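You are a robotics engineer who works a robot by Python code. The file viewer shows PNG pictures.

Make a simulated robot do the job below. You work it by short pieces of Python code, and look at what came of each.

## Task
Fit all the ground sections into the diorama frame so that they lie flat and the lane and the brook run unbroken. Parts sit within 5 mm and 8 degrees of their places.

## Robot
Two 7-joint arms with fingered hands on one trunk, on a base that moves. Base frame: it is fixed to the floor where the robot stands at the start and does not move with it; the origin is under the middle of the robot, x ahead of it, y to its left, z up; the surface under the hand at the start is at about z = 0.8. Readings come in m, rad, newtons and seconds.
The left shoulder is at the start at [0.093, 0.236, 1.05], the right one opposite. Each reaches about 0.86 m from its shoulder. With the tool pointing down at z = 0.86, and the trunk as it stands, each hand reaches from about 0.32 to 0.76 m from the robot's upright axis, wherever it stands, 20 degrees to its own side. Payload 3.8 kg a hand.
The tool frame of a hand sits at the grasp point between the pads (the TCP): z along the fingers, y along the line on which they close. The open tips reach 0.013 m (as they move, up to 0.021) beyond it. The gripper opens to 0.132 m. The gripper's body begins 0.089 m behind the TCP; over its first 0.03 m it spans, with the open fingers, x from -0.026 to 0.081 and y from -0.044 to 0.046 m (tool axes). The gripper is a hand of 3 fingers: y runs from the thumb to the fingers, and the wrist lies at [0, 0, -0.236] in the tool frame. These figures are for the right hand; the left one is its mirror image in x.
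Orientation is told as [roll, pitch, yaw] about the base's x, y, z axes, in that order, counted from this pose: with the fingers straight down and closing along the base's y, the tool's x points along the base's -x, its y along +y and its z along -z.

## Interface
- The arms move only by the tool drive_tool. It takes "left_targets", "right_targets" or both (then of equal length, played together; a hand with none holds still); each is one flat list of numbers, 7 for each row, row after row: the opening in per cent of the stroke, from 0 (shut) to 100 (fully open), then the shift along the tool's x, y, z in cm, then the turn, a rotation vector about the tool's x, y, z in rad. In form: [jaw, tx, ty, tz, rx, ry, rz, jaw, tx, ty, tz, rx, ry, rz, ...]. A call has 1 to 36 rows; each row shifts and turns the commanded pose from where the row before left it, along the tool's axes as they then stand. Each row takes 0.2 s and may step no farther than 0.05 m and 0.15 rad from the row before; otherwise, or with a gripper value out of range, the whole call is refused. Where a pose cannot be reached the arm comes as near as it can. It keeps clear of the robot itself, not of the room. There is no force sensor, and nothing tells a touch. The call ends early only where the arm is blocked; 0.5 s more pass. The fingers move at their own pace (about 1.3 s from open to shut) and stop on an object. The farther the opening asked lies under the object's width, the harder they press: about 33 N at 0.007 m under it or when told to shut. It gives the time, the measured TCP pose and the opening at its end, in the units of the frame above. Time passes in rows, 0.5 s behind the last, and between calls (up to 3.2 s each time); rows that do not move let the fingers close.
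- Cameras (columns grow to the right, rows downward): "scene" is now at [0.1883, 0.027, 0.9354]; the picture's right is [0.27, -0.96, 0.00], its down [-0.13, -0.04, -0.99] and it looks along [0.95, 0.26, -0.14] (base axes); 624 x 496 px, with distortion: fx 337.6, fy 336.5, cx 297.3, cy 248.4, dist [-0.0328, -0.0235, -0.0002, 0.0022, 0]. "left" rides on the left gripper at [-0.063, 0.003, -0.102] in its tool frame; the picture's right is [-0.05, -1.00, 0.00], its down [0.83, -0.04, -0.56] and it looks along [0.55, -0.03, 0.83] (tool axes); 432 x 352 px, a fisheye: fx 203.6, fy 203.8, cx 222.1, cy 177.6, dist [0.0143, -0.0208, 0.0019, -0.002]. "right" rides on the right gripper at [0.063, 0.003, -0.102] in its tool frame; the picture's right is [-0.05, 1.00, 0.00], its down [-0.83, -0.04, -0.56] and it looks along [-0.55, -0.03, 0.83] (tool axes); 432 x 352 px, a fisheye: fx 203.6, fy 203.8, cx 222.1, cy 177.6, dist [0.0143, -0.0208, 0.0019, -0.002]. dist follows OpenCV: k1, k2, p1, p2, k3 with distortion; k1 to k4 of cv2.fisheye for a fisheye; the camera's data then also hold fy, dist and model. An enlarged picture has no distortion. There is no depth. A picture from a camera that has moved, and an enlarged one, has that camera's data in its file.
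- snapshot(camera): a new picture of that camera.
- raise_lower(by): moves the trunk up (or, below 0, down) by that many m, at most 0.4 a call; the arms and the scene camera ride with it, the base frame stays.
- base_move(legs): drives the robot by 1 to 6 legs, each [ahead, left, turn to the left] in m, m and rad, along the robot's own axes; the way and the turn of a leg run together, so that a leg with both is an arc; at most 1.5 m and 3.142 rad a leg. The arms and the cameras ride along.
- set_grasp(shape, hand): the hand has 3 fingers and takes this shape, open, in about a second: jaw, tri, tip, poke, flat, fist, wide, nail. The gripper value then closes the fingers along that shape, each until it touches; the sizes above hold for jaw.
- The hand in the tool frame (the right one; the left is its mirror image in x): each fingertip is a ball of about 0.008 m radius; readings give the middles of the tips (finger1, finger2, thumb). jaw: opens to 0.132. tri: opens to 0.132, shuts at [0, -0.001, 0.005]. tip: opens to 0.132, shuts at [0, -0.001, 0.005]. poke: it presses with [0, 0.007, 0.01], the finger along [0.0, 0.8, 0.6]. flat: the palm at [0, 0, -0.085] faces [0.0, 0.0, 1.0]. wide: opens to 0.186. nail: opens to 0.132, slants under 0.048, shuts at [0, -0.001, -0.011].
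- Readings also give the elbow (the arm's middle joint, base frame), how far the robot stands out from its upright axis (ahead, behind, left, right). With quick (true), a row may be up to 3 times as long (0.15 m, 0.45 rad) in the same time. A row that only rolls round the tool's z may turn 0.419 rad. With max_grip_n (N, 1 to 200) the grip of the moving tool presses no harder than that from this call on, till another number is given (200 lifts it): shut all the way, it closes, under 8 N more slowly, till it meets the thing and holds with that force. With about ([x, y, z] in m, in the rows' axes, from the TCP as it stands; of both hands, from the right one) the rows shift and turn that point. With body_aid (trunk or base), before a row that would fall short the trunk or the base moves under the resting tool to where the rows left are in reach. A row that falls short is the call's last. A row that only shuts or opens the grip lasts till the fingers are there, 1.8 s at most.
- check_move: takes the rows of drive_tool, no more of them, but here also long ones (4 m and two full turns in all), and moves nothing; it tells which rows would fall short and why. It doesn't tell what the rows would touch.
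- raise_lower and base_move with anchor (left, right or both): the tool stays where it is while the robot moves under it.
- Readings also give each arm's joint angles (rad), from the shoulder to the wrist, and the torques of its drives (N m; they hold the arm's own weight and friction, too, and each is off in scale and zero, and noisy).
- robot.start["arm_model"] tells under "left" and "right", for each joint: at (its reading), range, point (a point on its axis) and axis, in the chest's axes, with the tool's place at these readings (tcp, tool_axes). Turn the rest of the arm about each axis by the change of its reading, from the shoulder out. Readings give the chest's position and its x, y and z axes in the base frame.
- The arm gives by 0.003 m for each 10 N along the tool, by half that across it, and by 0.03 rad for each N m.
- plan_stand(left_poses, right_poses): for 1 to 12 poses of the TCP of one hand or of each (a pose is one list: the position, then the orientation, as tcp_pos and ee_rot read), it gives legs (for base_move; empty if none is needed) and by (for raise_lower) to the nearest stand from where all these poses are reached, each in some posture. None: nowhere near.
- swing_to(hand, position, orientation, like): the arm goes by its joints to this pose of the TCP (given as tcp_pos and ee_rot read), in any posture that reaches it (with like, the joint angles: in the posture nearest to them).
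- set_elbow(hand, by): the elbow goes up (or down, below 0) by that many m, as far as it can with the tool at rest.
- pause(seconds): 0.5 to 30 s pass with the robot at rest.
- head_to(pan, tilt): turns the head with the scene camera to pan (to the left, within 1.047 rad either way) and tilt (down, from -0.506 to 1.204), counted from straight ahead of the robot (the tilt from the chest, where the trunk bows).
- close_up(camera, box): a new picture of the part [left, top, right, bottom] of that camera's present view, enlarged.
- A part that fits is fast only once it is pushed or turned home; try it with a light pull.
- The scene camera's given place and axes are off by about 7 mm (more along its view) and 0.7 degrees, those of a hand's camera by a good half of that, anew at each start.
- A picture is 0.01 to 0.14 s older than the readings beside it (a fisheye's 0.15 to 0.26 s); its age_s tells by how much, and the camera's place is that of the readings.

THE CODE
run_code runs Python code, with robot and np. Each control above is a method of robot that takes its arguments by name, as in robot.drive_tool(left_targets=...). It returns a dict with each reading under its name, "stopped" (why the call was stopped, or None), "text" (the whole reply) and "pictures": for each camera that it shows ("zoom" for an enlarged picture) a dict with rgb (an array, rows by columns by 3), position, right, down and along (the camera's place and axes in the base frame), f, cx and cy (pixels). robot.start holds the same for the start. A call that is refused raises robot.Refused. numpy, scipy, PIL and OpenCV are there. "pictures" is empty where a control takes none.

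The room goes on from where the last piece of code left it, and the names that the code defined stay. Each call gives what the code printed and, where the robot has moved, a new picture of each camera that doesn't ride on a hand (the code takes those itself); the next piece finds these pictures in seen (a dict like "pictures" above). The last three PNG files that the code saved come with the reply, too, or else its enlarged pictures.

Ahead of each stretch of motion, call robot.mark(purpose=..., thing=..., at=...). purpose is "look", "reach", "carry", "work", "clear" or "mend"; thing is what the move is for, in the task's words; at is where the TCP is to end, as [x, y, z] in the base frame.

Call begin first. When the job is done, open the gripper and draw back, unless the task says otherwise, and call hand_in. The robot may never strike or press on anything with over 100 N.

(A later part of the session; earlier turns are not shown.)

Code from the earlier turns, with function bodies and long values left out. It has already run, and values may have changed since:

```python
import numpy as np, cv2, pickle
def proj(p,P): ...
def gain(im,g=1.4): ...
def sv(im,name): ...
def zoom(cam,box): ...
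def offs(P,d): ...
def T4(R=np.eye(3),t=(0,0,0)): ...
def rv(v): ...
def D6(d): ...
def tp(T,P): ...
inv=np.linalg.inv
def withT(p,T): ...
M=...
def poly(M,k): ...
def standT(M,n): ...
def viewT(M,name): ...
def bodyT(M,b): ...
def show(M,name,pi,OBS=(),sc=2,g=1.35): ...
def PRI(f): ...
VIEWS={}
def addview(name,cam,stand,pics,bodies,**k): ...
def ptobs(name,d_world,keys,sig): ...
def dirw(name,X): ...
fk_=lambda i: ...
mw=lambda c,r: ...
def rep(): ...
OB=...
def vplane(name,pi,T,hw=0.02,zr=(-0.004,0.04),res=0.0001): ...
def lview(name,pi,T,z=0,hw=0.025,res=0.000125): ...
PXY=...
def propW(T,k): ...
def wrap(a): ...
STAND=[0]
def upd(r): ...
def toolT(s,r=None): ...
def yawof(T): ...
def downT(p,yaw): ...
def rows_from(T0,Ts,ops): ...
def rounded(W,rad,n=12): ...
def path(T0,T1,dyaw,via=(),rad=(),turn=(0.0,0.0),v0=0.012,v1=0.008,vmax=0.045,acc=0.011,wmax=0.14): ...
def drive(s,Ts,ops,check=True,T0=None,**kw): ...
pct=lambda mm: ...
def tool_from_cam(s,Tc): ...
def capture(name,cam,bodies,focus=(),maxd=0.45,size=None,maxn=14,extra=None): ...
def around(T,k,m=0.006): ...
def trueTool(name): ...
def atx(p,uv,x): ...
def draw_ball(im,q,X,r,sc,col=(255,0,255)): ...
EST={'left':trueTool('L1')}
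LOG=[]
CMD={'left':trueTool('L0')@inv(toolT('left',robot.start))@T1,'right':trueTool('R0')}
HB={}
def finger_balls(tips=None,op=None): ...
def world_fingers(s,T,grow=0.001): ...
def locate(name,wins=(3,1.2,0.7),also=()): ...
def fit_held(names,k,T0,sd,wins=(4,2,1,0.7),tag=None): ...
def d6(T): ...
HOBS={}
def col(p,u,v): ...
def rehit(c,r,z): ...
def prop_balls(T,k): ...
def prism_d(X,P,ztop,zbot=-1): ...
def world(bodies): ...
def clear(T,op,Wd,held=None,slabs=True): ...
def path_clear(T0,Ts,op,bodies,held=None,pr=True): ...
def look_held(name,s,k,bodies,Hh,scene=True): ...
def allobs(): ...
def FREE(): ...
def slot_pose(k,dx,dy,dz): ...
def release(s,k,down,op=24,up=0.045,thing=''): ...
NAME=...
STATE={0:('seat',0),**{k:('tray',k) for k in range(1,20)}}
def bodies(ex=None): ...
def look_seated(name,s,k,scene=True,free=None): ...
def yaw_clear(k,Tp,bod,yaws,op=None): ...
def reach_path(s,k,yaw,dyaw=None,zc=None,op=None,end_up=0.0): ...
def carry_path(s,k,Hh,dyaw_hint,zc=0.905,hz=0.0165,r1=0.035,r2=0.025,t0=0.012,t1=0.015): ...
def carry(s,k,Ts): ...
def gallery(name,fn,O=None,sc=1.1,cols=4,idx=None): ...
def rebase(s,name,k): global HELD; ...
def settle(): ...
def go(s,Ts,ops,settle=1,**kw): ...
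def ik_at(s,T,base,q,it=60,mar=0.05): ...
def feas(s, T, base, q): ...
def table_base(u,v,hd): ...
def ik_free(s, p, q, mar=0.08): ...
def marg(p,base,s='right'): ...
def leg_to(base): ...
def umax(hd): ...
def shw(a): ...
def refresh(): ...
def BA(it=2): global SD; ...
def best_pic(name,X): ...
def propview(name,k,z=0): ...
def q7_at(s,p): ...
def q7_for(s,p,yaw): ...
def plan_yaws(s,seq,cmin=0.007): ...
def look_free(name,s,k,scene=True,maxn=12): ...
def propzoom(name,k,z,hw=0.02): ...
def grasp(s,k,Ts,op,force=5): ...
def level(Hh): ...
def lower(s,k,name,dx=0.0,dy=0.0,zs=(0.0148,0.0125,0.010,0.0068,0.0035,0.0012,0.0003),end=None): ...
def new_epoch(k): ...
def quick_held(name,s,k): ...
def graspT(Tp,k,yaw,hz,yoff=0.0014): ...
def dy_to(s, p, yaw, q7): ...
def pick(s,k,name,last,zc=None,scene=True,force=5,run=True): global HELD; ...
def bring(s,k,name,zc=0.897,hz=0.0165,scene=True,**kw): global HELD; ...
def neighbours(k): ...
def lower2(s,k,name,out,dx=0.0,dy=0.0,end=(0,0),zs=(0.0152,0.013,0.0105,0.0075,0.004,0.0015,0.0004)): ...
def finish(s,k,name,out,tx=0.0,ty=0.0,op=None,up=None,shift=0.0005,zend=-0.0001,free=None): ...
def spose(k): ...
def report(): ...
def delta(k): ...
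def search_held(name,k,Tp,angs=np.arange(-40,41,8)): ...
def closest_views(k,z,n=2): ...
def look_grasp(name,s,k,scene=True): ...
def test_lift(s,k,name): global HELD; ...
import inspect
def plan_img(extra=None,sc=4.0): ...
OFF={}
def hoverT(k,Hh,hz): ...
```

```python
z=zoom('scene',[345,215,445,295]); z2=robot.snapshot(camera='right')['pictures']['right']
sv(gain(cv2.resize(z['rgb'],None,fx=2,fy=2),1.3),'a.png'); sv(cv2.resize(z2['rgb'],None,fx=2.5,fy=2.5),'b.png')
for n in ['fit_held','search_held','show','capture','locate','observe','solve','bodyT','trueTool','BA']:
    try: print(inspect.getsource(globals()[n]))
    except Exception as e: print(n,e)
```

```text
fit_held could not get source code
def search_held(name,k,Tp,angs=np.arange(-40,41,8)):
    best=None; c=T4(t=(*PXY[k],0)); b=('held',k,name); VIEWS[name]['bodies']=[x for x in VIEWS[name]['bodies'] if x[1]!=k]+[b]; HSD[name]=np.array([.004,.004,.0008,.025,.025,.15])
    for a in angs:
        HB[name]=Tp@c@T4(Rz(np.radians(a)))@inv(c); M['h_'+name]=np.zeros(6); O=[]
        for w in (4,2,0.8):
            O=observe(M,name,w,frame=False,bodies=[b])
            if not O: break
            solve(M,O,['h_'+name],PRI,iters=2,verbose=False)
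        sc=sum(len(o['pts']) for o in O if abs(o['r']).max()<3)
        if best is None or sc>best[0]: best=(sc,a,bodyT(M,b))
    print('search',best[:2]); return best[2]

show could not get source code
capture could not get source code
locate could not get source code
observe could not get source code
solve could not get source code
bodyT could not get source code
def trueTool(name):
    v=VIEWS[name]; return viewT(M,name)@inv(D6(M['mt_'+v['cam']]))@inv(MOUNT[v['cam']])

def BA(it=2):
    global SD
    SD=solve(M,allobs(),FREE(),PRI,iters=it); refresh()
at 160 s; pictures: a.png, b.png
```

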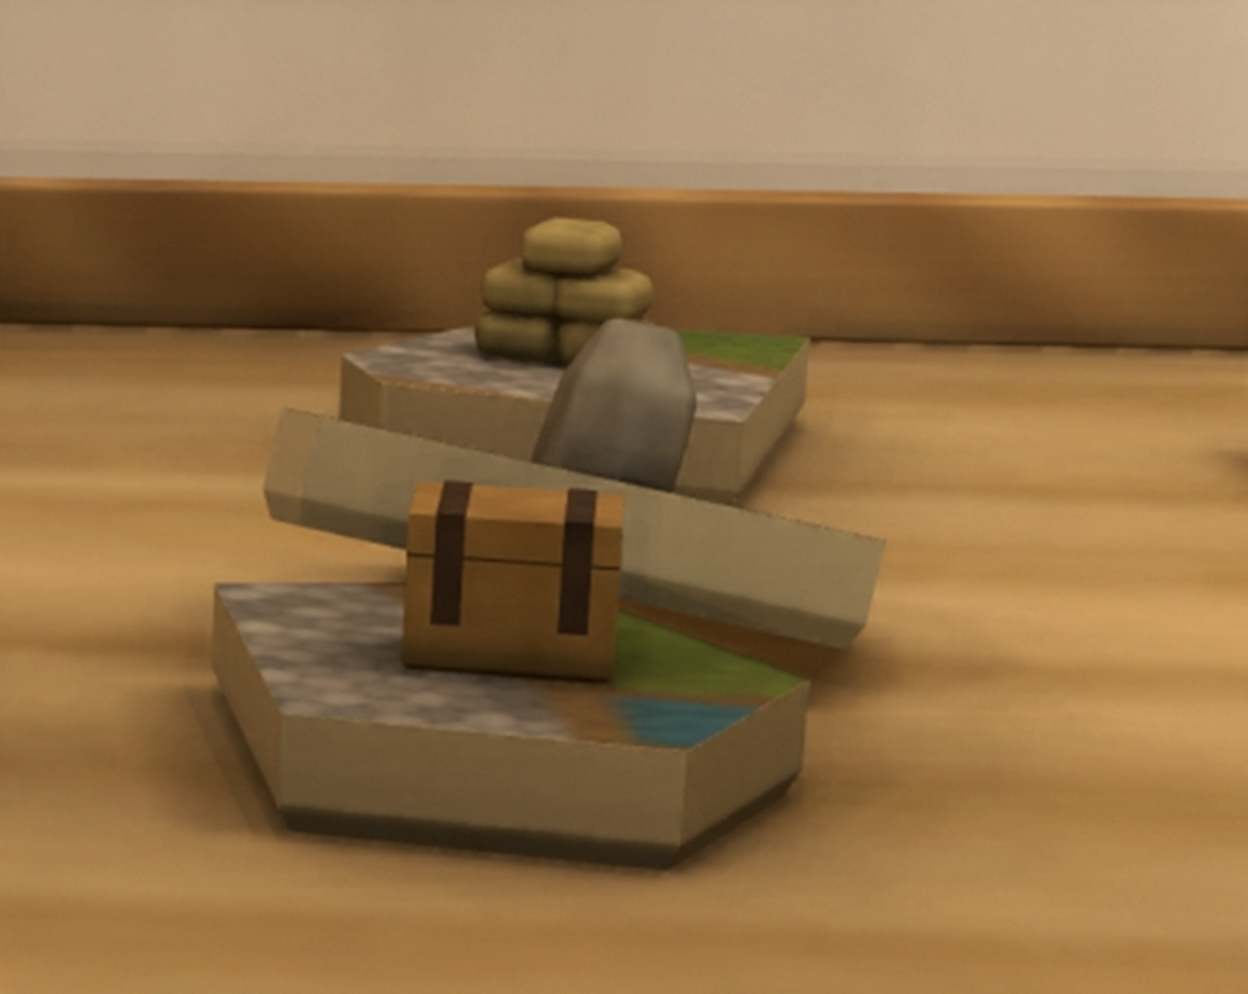

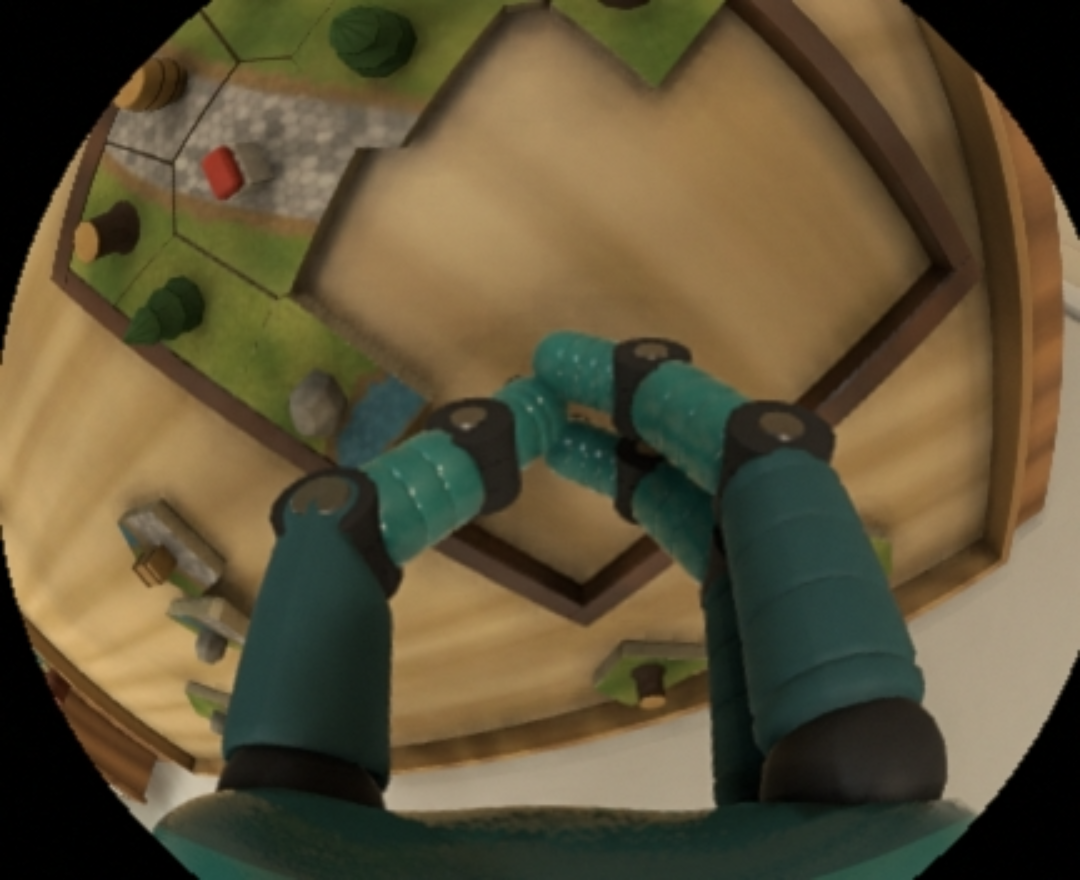

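```python
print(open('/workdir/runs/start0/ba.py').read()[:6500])
s='right'; Tt=trueTool('R37'); EST[s]=Tt
pa=zoom('scene',[358,236,422,288]); pb=zoom('right',[40,190,120,280])
sv(gain(cv2.resize(pa['rgb'],None,fx=2,fy=2),1.3),'a.png'); sv(gain(cv2.resize(pb['rgb'],None,fx=2.5,fy=2.5),1.3),'b.png'); print(pa['rgb'].shape,pb['rgb'].shape)
print(poly(M,11).round(4),PXY[11]); print(poly(M,7).round(4))
```

```text
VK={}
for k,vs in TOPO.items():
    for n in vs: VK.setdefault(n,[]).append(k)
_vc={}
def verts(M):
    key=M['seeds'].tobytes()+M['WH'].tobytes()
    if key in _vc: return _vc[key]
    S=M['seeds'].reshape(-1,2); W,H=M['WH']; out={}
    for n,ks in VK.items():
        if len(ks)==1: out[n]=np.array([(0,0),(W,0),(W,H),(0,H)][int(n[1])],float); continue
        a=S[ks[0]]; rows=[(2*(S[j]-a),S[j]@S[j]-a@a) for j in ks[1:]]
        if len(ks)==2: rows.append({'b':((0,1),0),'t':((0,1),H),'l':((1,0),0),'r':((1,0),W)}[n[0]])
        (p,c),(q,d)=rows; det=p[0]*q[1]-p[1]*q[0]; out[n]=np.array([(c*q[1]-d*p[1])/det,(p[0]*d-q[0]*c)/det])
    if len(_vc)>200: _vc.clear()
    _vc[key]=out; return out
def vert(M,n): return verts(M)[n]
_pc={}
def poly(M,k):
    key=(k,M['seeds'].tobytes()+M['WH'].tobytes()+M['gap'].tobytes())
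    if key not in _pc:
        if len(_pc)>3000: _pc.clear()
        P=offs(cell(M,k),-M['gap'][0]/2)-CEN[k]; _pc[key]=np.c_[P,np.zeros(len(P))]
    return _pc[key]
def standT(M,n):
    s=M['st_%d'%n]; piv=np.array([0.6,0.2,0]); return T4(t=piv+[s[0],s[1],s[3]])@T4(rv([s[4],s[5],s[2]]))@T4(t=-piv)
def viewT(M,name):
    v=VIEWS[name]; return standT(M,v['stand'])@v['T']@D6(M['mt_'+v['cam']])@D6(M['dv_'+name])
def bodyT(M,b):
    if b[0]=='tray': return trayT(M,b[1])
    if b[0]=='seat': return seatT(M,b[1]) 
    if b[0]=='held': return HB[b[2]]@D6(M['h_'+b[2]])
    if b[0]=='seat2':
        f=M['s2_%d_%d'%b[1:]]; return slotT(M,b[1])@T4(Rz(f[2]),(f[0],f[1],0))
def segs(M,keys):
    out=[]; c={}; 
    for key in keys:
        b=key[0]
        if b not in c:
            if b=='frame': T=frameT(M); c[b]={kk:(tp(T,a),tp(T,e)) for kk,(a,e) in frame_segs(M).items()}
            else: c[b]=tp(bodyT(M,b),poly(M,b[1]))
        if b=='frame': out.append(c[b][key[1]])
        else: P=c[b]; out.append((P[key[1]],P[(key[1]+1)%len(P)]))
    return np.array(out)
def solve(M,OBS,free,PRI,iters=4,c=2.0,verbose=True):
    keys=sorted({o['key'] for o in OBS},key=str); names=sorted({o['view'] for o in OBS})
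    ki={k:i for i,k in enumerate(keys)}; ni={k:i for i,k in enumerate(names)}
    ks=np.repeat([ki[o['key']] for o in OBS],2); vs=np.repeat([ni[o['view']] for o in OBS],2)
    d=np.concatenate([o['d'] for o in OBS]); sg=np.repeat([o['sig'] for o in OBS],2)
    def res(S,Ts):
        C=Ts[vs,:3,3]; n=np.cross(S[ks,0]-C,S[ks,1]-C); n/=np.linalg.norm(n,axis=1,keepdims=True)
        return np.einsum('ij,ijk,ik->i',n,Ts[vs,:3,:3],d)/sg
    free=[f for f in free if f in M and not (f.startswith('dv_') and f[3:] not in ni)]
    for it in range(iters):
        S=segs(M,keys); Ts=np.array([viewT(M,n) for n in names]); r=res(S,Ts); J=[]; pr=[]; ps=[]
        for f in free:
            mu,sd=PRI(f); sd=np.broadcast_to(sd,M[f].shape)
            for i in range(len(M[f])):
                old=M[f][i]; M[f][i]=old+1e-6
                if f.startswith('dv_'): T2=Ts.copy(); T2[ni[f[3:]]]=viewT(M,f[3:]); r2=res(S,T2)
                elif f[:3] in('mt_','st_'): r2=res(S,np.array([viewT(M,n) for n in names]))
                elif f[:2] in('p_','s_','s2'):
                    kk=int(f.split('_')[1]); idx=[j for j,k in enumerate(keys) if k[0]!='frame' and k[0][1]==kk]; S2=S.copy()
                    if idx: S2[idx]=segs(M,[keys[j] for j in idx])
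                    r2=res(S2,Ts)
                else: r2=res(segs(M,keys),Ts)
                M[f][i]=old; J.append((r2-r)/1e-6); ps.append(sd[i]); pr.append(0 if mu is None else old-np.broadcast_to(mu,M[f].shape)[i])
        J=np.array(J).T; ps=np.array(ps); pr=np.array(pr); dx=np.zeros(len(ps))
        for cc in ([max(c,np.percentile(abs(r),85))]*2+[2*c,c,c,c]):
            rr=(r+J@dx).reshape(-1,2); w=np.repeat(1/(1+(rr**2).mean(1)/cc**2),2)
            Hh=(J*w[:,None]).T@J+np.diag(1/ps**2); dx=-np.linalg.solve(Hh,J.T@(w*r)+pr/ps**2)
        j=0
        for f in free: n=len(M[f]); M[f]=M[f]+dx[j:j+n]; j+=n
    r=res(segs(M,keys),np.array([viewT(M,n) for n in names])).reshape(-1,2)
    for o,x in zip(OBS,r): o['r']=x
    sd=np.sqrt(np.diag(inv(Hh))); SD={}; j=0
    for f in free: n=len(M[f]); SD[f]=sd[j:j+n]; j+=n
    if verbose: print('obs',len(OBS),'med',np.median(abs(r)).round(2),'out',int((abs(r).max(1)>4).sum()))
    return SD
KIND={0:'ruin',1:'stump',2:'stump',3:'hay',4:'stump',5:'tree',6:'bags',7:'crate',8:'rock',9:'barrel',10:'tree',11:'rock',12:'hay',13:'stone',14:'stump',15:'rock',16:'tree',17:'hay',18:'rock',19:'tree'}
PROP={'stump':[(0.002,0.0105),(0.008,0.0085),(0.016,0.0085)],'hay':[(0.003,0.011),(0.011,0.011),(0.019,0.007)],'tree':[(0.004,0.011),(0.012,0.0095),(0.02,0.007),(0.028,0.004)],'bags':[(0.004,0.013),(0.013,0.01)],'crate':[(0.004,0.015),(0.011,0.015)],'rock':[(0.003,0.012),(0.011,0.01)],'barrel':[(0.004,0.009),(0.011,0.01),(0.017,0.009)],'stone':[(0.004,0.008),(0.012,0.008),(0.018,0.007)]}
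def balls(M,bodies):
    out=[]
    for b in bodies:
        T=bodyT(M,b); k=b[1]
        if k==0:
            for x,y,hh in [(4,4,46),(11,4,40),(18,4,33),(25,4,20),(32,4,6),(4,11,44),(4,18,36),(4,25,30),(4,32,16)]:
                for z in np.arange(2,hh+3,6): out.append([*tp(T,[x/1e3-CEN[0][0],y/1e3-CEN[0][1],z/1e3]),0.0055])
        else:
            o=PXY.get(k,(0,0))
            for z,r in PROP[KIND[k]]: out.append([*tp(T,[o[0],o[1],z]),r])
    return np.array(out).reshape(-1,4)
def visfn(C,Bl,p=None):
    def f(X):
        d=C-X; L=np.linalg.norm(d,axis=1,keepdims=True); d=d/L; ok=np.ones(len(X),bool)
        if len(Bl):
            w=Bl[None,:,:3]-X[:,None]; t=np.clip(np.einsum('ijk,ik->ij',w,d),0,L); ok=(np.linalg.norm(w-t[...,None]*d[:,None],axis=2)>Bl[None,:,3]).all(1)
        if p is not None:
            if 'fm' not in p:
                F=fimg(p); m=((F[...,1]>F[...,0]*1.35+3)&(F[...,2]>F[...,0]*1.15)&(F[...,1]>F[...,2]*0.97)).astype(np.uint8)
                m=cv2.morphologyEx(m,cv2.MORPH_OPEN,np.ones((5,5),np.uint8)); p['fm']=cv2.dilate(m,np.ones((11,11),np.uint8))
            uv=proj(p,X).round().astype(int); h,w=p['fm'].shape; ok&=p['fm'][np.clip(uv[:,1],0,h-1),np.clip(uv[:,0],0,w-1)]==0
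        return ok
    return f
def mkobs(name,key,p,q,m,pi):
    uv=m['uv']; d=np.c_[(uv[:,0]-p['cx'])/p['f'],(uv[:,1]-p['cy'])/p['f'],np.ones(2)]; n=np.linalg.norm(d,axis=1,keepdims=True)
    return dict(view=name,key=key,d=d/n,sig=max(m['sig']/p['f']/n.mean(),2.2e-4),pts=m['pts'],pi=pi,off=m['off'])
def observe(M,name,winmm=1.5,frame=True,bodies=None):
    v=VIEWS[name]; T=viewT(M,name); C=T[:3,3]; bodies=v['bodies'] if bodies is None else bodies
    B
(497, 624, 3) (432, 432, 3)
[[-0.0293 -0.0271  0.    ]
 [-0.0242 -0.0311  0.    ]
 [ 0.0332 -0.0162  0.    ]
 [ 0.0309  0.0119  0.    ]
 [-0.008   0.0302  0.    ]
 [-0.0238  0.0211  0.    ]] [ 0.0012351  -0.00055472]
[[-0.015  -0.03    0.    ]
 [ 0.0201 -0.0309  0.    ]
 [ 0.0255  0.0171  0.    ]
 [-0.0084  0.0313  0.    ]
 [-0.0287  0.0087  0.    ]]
at 160 s; pictures: a.png, b.png
```

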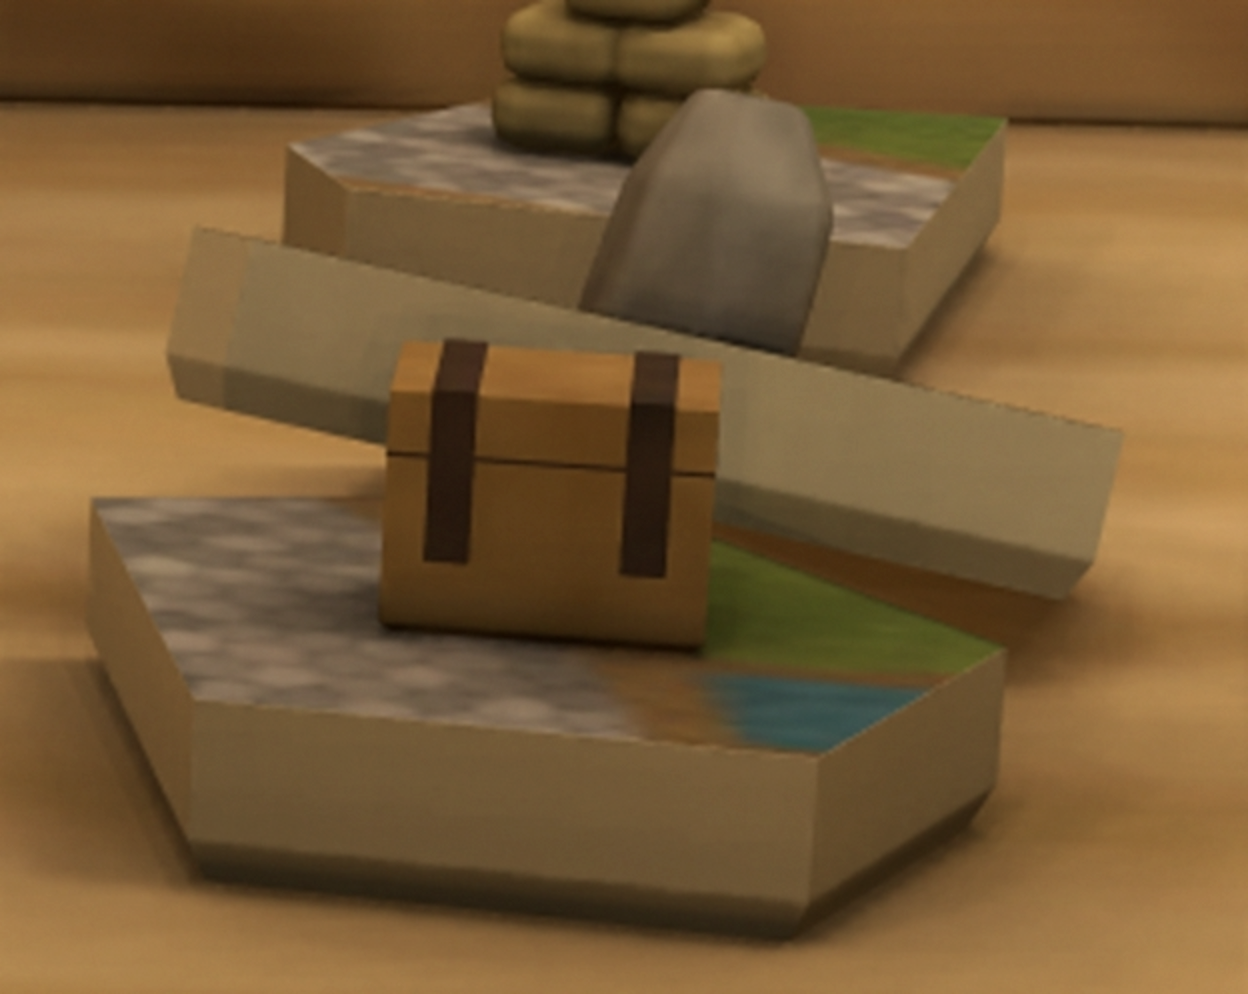

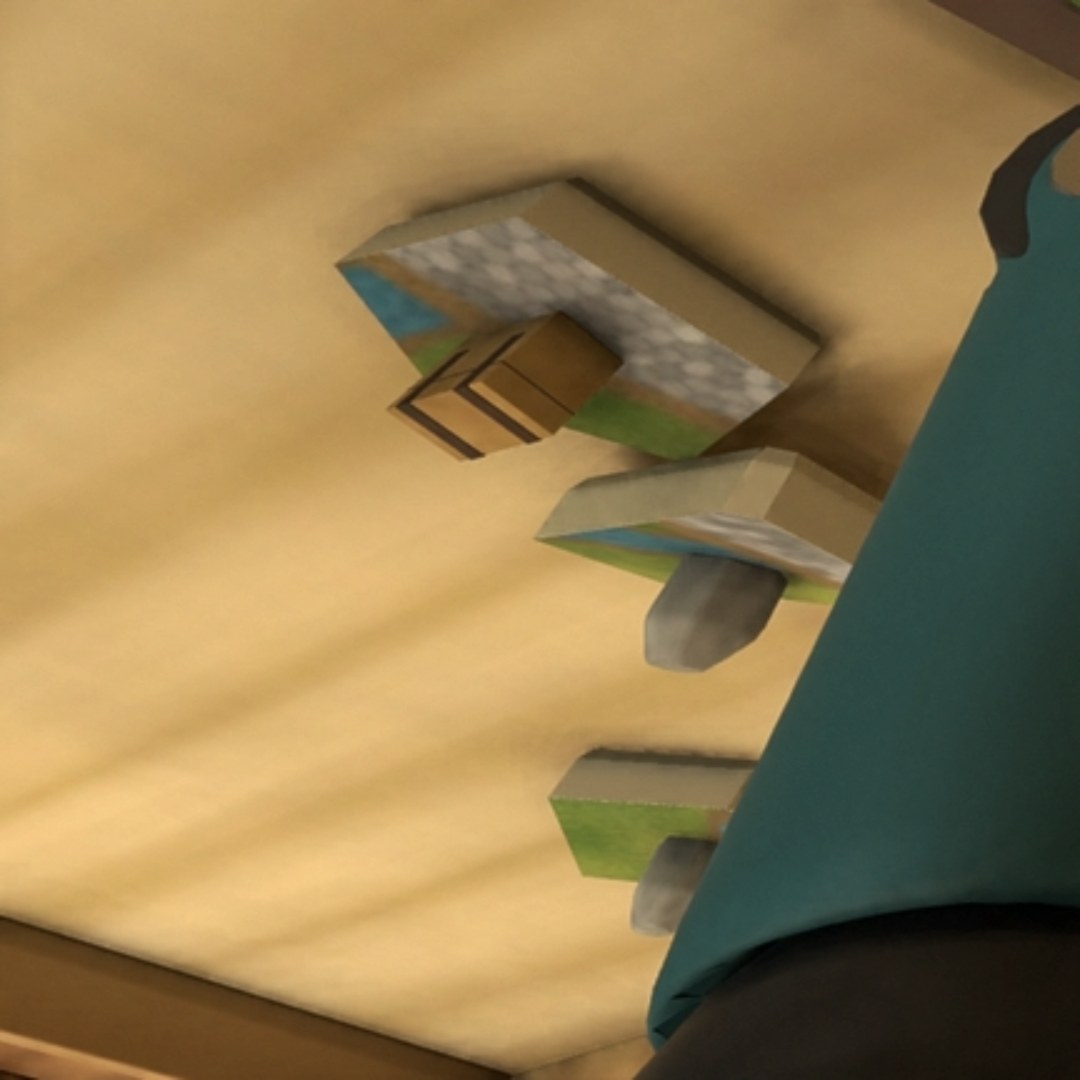

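```python
from scipy.optimize import least_squares
ex=world_fingers(s,Tt)
keep=[b for b in bodies() if b[1] not in(7,11)]
capture('SR37','scene',keep,maxd=0.9,maxn=8,extra=ex); locate('SR37',wins=(2,1,0.7))
VIEWS['R37']['bodies']=keep; VIEWS['R37']['pics'].insert(0,pb); VIEWS['SR37']['pics'].insert(0,pa); locate('R37',wins=(2,1,0.7)); locate('SR37',wins=(1,0.7))
qa_=withT(pa,viewT(M,'SR37')); qb_=withT(pb,viewT(M,'R37'))
P=poly(M,11); top=np.array([*PXY[11],0.0175])
A3=np.array([P[0],P[1],P[2],top]); A2=(np.array([(197,226),(251,236),(1123,430),(750,105)])+.5)/2-.5
B3=np.array([P[0],P[1],P[2],top]); B2=(np.array([(762,519),(722,513),(536,539),(678,655)])+.5)/2.5-.5
W_=np.array([1,1,1,0.25])[:,None]
def f_(x):
    T=T4(rv(x[3:]),x[:3]); return np.r_[((proj(qa_,tp(T,A3))-A2)*W_).ravel(),((proj(qb_,tp(T,B3))-B2)*W_*2).ravel()]
r_=least_squares(f_,[0.75,0.15,0.825,0,0,-1.3]); T11=T4(rv(r_.x[3:]),r_.x[:3]); print(r_.fun.round(1)); print(T11.round(4)); print('tilt',np.degrees(np.arccos(T11[2,2])))
print('bottom z',(tp(T11,np.c_[offs(P[:,:2],-0.002),np.full(6,-0.012)])[:,2]).round(4))
print('7 proj',proj(qa_,tp(bodyT(M,STATE[7]),poly(M,7)))*2, proj(qb_,tp(bodyT(M,STATE[7]),poly(M,7)))*2.5)
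```

```text
SR37 n 66 med 0.66 out 1 dv [ 0.  -0.1  0.2 -0.3  0.4 -0. ] sd [0.09 0.04 0.06 0.1  0.21 0.08]
R37 n 56 med 0.52 out 0 dv [ 1.  -0.7 -0.3 -0.4 -0.7  0. ] sd [0.04 0.03 0.02 0.17 0.17 0.13]
SR37 n 66 med 0.63 out 1 dv [-0.  -0.1  0.2 -0.3  0.5 -0. ] sd [0.09 0.04 0.06 0.1  0.21 0.08]
[-1.9 -0.2  0.8  0.5  0.9  1.2 -1.7 -0.   0.8  1.1 -0.9 -0.2 -0.7  0.8
  1.   2.1]
[[-0.0117  0.9639  0.2661  0.7469]
 [-0.9925  0.0213 -0.1207  0.1609]
 [-0.122  -0.2655  0.9564  0.8201]
 [ 0.      0.      0.      1.    ]]
tilt 16.989411092762218
bottom z [0.8189 0.8192 0.8088 0.8023 0.8022 0.8061]
7 proj [[ 606.36120943  488.43247326]
 [  98.28450256  490.58836154]
 [ 191.34390685  689.15573057]
 [ 813.24156627  750.15763981]
 [1007.80019365  641.03617928]] [[688.19965866 467.74934807]
 [792.35412789 392.67755913]
 [526.02459045 223.47028766]
 [339.74386607 268.47142895]
 [435.02218856 391.47962408]]
at 160 s; pictures: 1147_zoom.png, 1148_zoom.png, 1149_zoom.png
```

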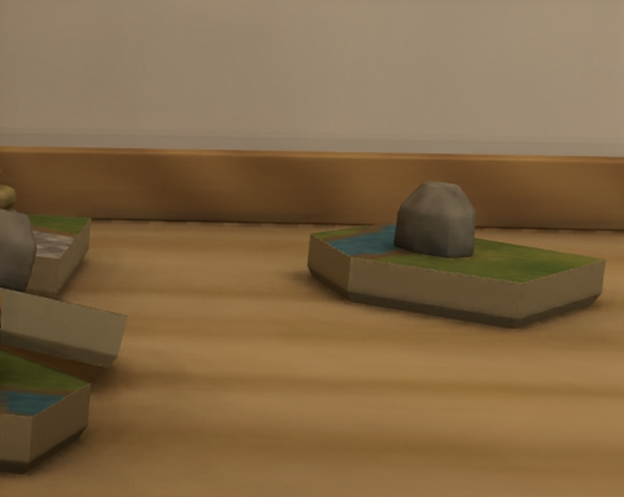

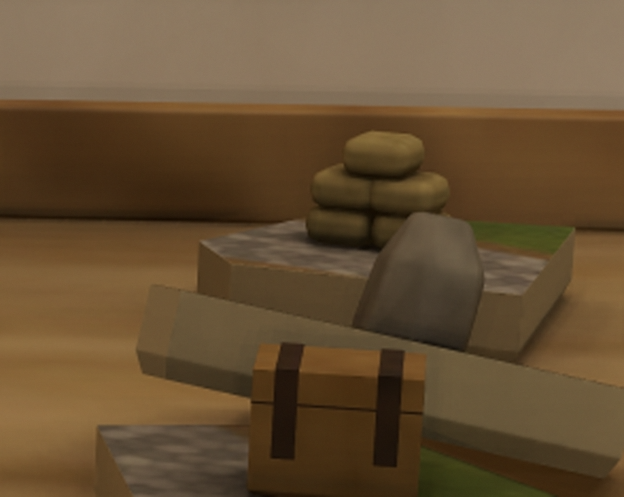

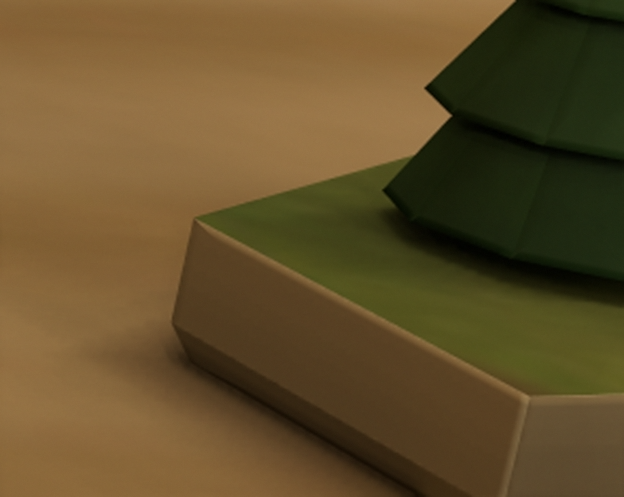

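```python
T7=fit_held(['R37','SR37'],7,bodyT(M,STATE[7]),[.003,.003,.0002,.002,.002,.05],wins=(3,1.5,0.7),tag='m7'); print((d6(inv(bodyT(M,STATE[7]))@T7)*1000).round(1))
T11b=fit_held(['R37','SR37'],11,T11,[.0007,.0007,.0004,.008,.008,.015],wins=(1,0.7),tag='m11')
O=HOBS['m7']+HOBS['m11']
sv(np.hstack([show(M,'R37',0,O,2),show(M,'SR37',0,O,1.74)[:864]]),'a.png')
```

```text
held 7 [('R37', 0, 11, 0.2), ('R37', 1, 39, 0.7), ('R37', 4, 11, 0.3), ('SR37', 0, 20, 0.1), ('SR37', 1, 21, 0.7), ('SR37', 2, 3, 5.3), ('SR37', 3, 16, 0.3), ('SR37', 4, 22, 0.6)]
  d [ 0.56  1.2  -0.06  1.65  0.03 14.59] sd [0.07 0.08 0.04 1.36 1.34 3.61]
[ 0.6  1.2 -0.1  1.7  0.  14.6]
held 11 [('R37', 0, 3, 0.6), ('R37', 1, 15, 0.4), ('R37', 2, 15, 0.1), ('R37', 3, 4, 0.5), ('R37', 5, 11, 0.3)]
  d [ 0.14 -0.27  0.09  7.11 -0.12 -6.44] sd [0.53 0.42 0.13 2.4  1.69 6.88]
at 160 s; pictures: a.png
```

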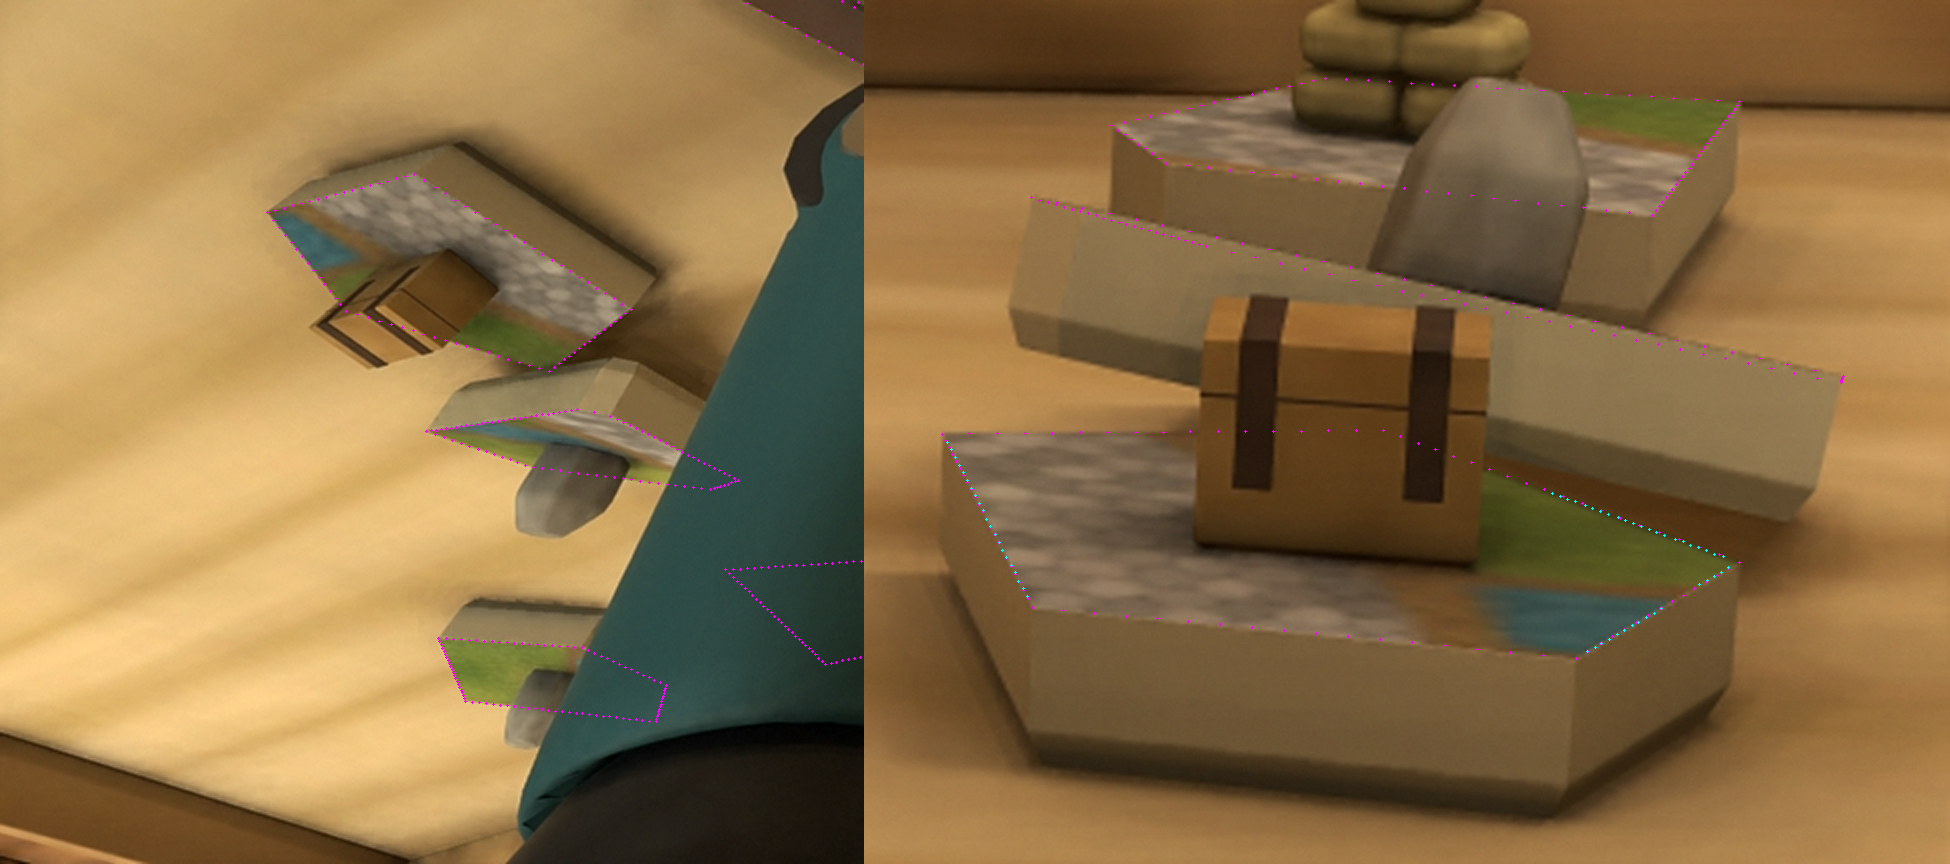

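```python
_bodyT0=bodyT if 'bodyT0' not in globals() else bodyT0
bodyT0=_bodyT0
def bodyT(M,b):
    if b[0]=='tray' and len(b)==3: return HB[b[2]]@D6(M['h_'+b[2]])
    return bodyT0(M,b)
STATE[7]=('tray',7,'m7'); STATE[11]=('tray',11,'m11')
def rock_views(k,maxn=16,sz=240,half=0.016):
    out=[]
    for n,v in VIEWS.items():
        bs=[b for b in v['bodies'] if b[1]==k]
        if not bs: continue
        try: T=bodyT(M,bs[0]); V=viewT(M,n)
        except Exception: continue
        c=tp(T,[*PXY[k],0.009]); best=None
        for p in v['pics']:
            if 'dist' in p: continue
            q=withT(p,V); d=c-q['position']; L=np.linalg.norm(d)
            if d@q['along']<=0: continue
            u=proj(q,c); ppm=p['f']/L/1000; h,w=p['rgb'].shape[:2]; m=ppm*11
            if m<u[0]<w-m and m<u[1]<h-m and (best is None or ppm>best[0]): best=(ppm,p,q,L)
        if best: 
            dl=tp(inv(T),best[2]['position'])-[*PXY[k],0.009]; out.append((n,best[0],np.degrees(np.arctan2(dl[1],dl[0])),np.degrees(np.arcsin(dl[2]/np.linalg.norm(dl))),best[1],best[2],T))
    out.sort(key=lambda x:-x[1]); sel=[]
    for o in out:
        if all(abs(wrap(np.radians(o[2]-x[2])))>0.12 or abs(o[3]-x[3])>7 for x in sel): sel.append(o)
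    ims=[]
    for n,ppm,az,el,p,q,T in sorted(sel[:maxn],key=lambda x:x[2]):
        c=tp(T,[*PXY[k],0.009]); d=c-q['position']; d/=np.linalg.norm(d); r_=np.cross(d,T[:3,2]); r_/=np.linalg.norm(r_); dn=np.cross(d,r_)
        g=np.linspace(-half,half,sz); X=c+g[None,:,None]*r_+g[:,None,None]*dn; uv=proj(q,X.reshape(-1,3)).reshape(sz,sz,2).astype(np.float32)
        im=gain(cv2.remap(p['rgb'],uv[...,0],uv[...,1],cv2.INTER_CUBIC),1.4); cv2.putText(im,'%s az%.0f el%.0f'%(n,az,el),(2,14),0,0.5,(255,0,0),1); cv2.line(im,(0,sz//2),(12,sz//2),(255,0,0),1); ims.append(im)
    while len(ims)%6: ims.append(np.zeros((sz,sz,3),np.uint8))
    return np.vstack([np.hstack(ims[i:i+6]) for i in range(0,len(ims),6)])
sv(rock_views(11,18,300),'a.png'); sv(rock_views(18,12,300),'b.png'); sv(rock_views(8,12,300),'c.png')
```

```text
at 160 s; pictures: a.png, b.png, c.png
```

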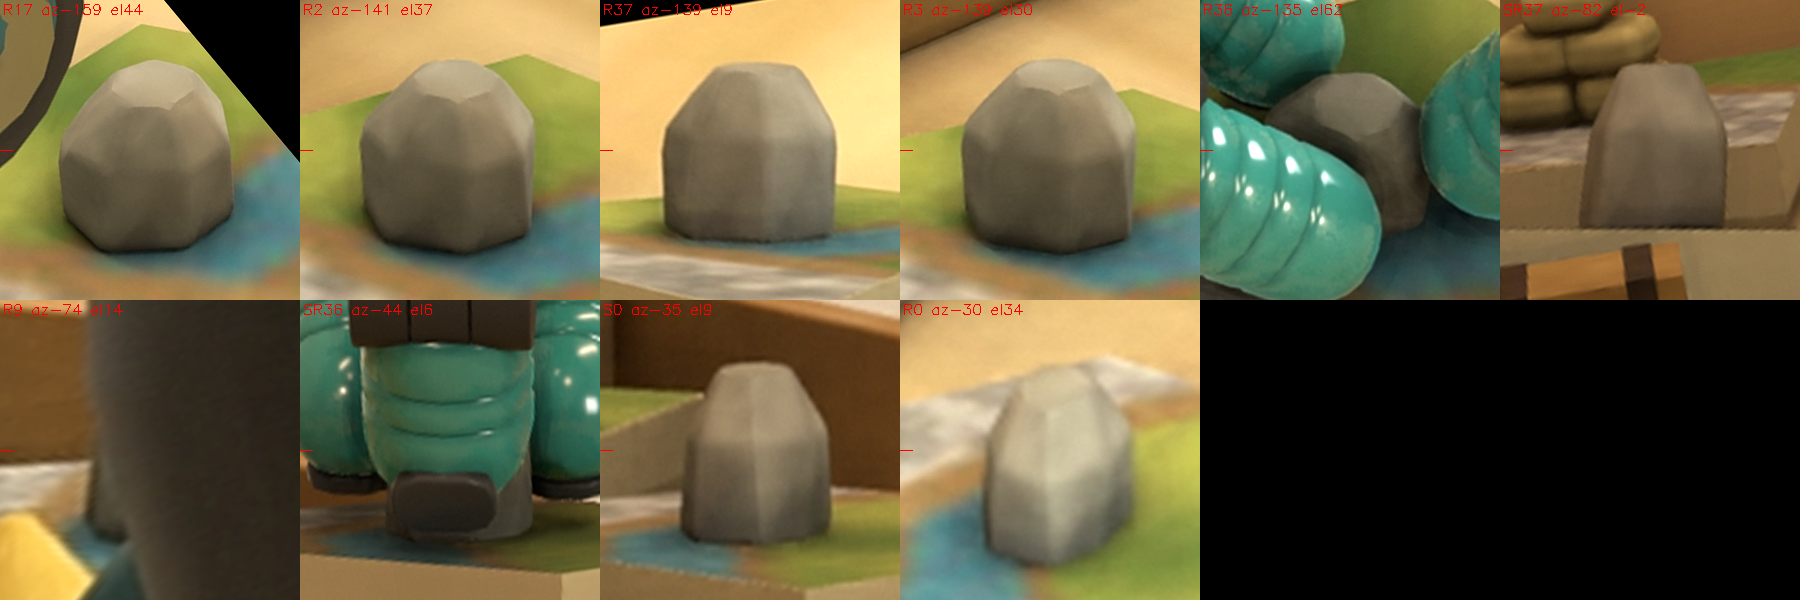

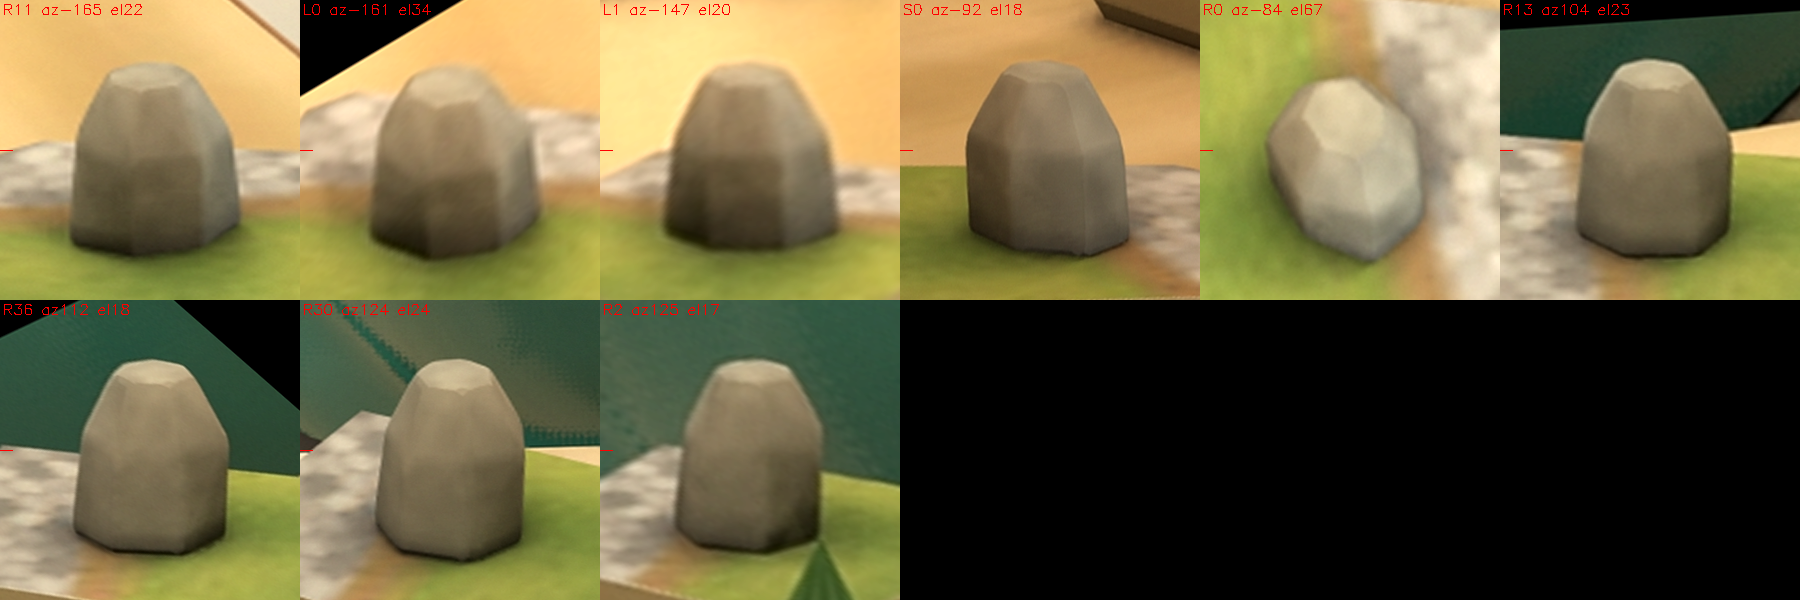

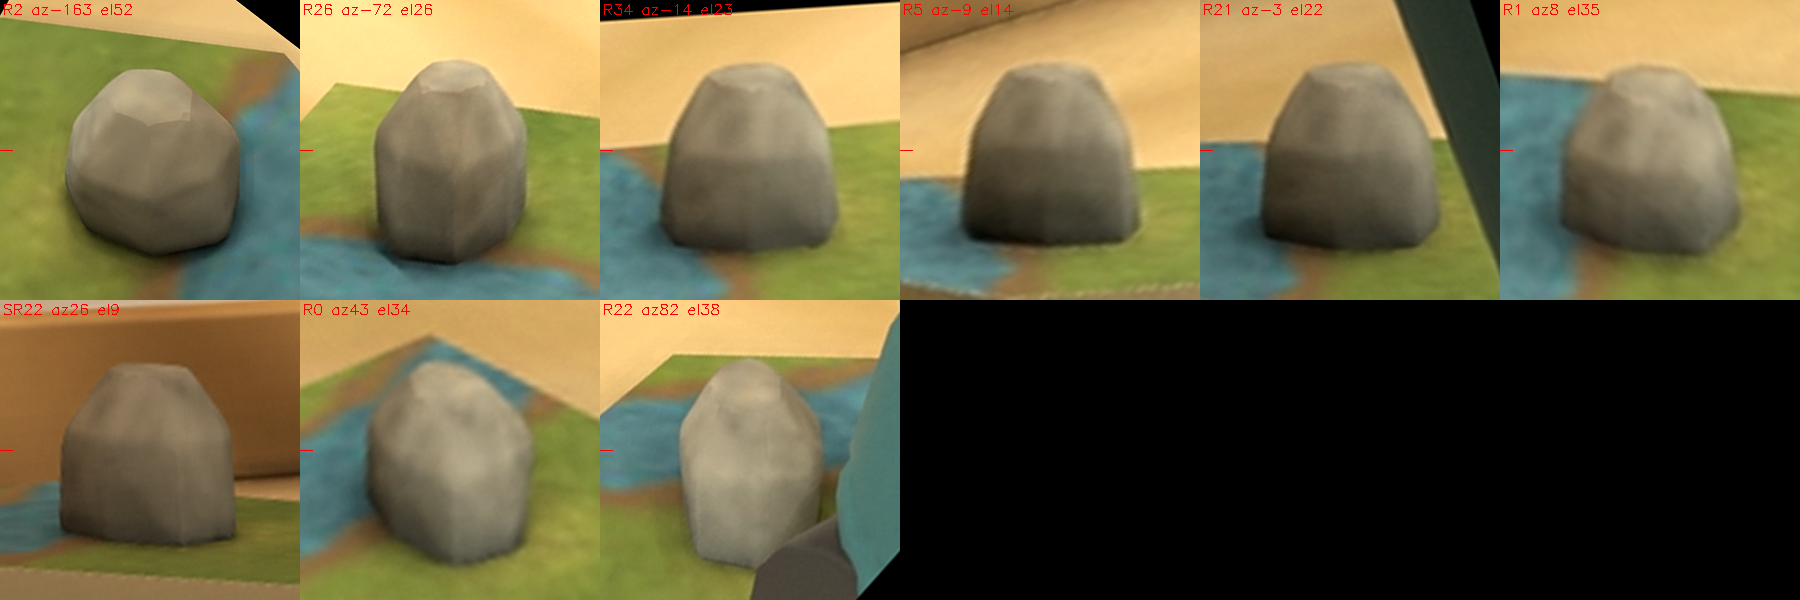

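```python
def gT(Tp,k,psi,hz,yoff=0.0014):
    T=downT([PXY[k][0],PXY[k][1],hz],psi); T[:3,3]-=T[:3,1]*yoff; return Tp@T
s='right'; k=11; EST[s]=trueTool('R37'); T0=EST[s]; Tp=bodyT(M,STATE[11]); PSI=np.radians(112)
Tg=gT(Tp,k,PSI,0.0213+0.010); Ta=gT(Tp,k,PSI,0.0213+0.06)
dy=wrap(yawof(Tg)-yawof(T0)); print(np.degrees(dy),Tg[:3,3],Ta[:3,3])
Ts=path(T0,Tg,dy,via=[[*(T0[:2,3]+(Tg[:2,3]-T0[:2,3])*0.12),0.895],Ta[:3,3]],rad=[(0.03,0.03),(0.05,0.03)],turn=(0.0,0.02),v0=0.012,v1=0.005,wmax=0.1)
path_clear(T0,Ts,0.030,bodies(k)); path_clear(T0,Ts,0.030,bodies()); print(len(Ts))
print(clear(gT(Tp,k,PSI,0.0213),0.03,world(bodies(k))))
print(robot.check_move(right_targets=rows_from(T0,Ts,[pct(30)]*len(Ts)))['text'][:300])
```

```text
30.067103599163534 [0.75466047 0.15447469 0.84995613] [0.767622   0.14843826 0.89786814]
 clr f 30 35 38 50 59 58 58 51 36 26
 clr f 30 35 38 50 59 45 34 27 12 6(prop11)
10
{'f': (np.float64(0.01685975256579979), 'slab7')}
every row is in reach
right fingertips at the last pose, as now bent (base frame): [[0.741, 0.152, 0.847], [0.763, 0.162, 0.843], [0.755, 0.149, 0.845]]
at 160 s; pictures: scene
```

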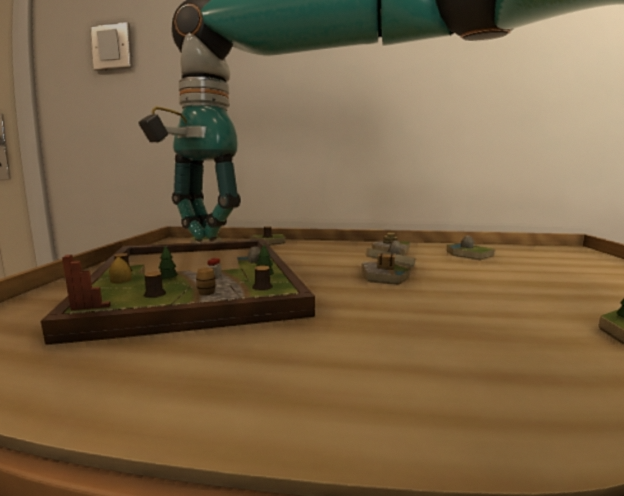

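```python
robot.mark(purpose='mend',thing=NAME[11],at=[float(x) for x in gT(Tp,k,PSI,0.0213)[:3,3]])
go(s,Ts,pct(30))
def look_pre(name,s,k,scene=True,sd=(.001,.001,.0003,.004,.004,.02)):
    Tt=standT(M,STAND[0])@toolT(s); Tp=bodyT(M,STATE[k]); bod=bodies(k)
    capture(name,s,bod,focus=[around(Tp,k,0.009)],extra=world_fingers(s,Tt),maxn=8,maxd=0.6); VIEWS[name]['bodies']=bodies(); locate(name,wins=(2.5,1,0.7)); Tt=trueTool(name); names=[name]
    print('true-cmd',((Tt[:3,3]-CMD[s][:3,3])*1000).round(2),'true-est',(d6(inv(EST[s])@Tt)*1000).round(2)); LOG.append((name,s,CMD[s].copy(),Tt.copy(),toolT(s))); EST[s]=Tt
    ims=[show(M,name,0,OB[name],2)]
    if scene:
        n2='S'+name; capture(n2,'scene',bod,focus=[np.vstack([around(Tp,k,0.009),Tt[:3,3]])],maxd=0.9,maxn=6,extra=world_fingers(s,Tt)); VIEWS[n2]['bodies']=bodies(); locate(n2,wins=(2,1,0.7))
        ims.append(show(M,n2,0,OB[n2],1.74)[:864])
    print('prop in tool',(tp(inv(Tt)@bodyT(M,STATE[k]),[*PXY[k],0])*1000).round(1),'tilt',((inv(Tt)@Tp)[:2,2]*1000).round(0))
    sv(np.hstack(ims),'a.png')
look_pre('R38',s,k)
```

```text
right rows 10 t 162.5 err mm [-0.3  0.6 -1.3] mrad [ 0.  0. -2.] open 29.4 q [1.69, 1.63, -1.25, 1.53, 2.03, -1.42, -0.73]
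R38 n 59 med 0.69 out 1 dv [-0.9  0.4  1.   2.6 -0.5 -1. ] sd [0.02 0.04 0.02 0.19 0.12 0.09]
true-cmd [3.92 0.2  0.72] true-est [-1.87 -0.22  0.92 -1.73 -0.41  0.27]
SR38 n 73 med 0.68 out 1 dv [-0.1 -0.1  0.2 -0.2  0.5  0.1] sd [0.08 0.04 0.06 0.1  0.2  0.08]
prop in tool [ 1.9  1.6 30.4] tilt [-0.  2.]
at 163 s; pictures: scene, a.png
```

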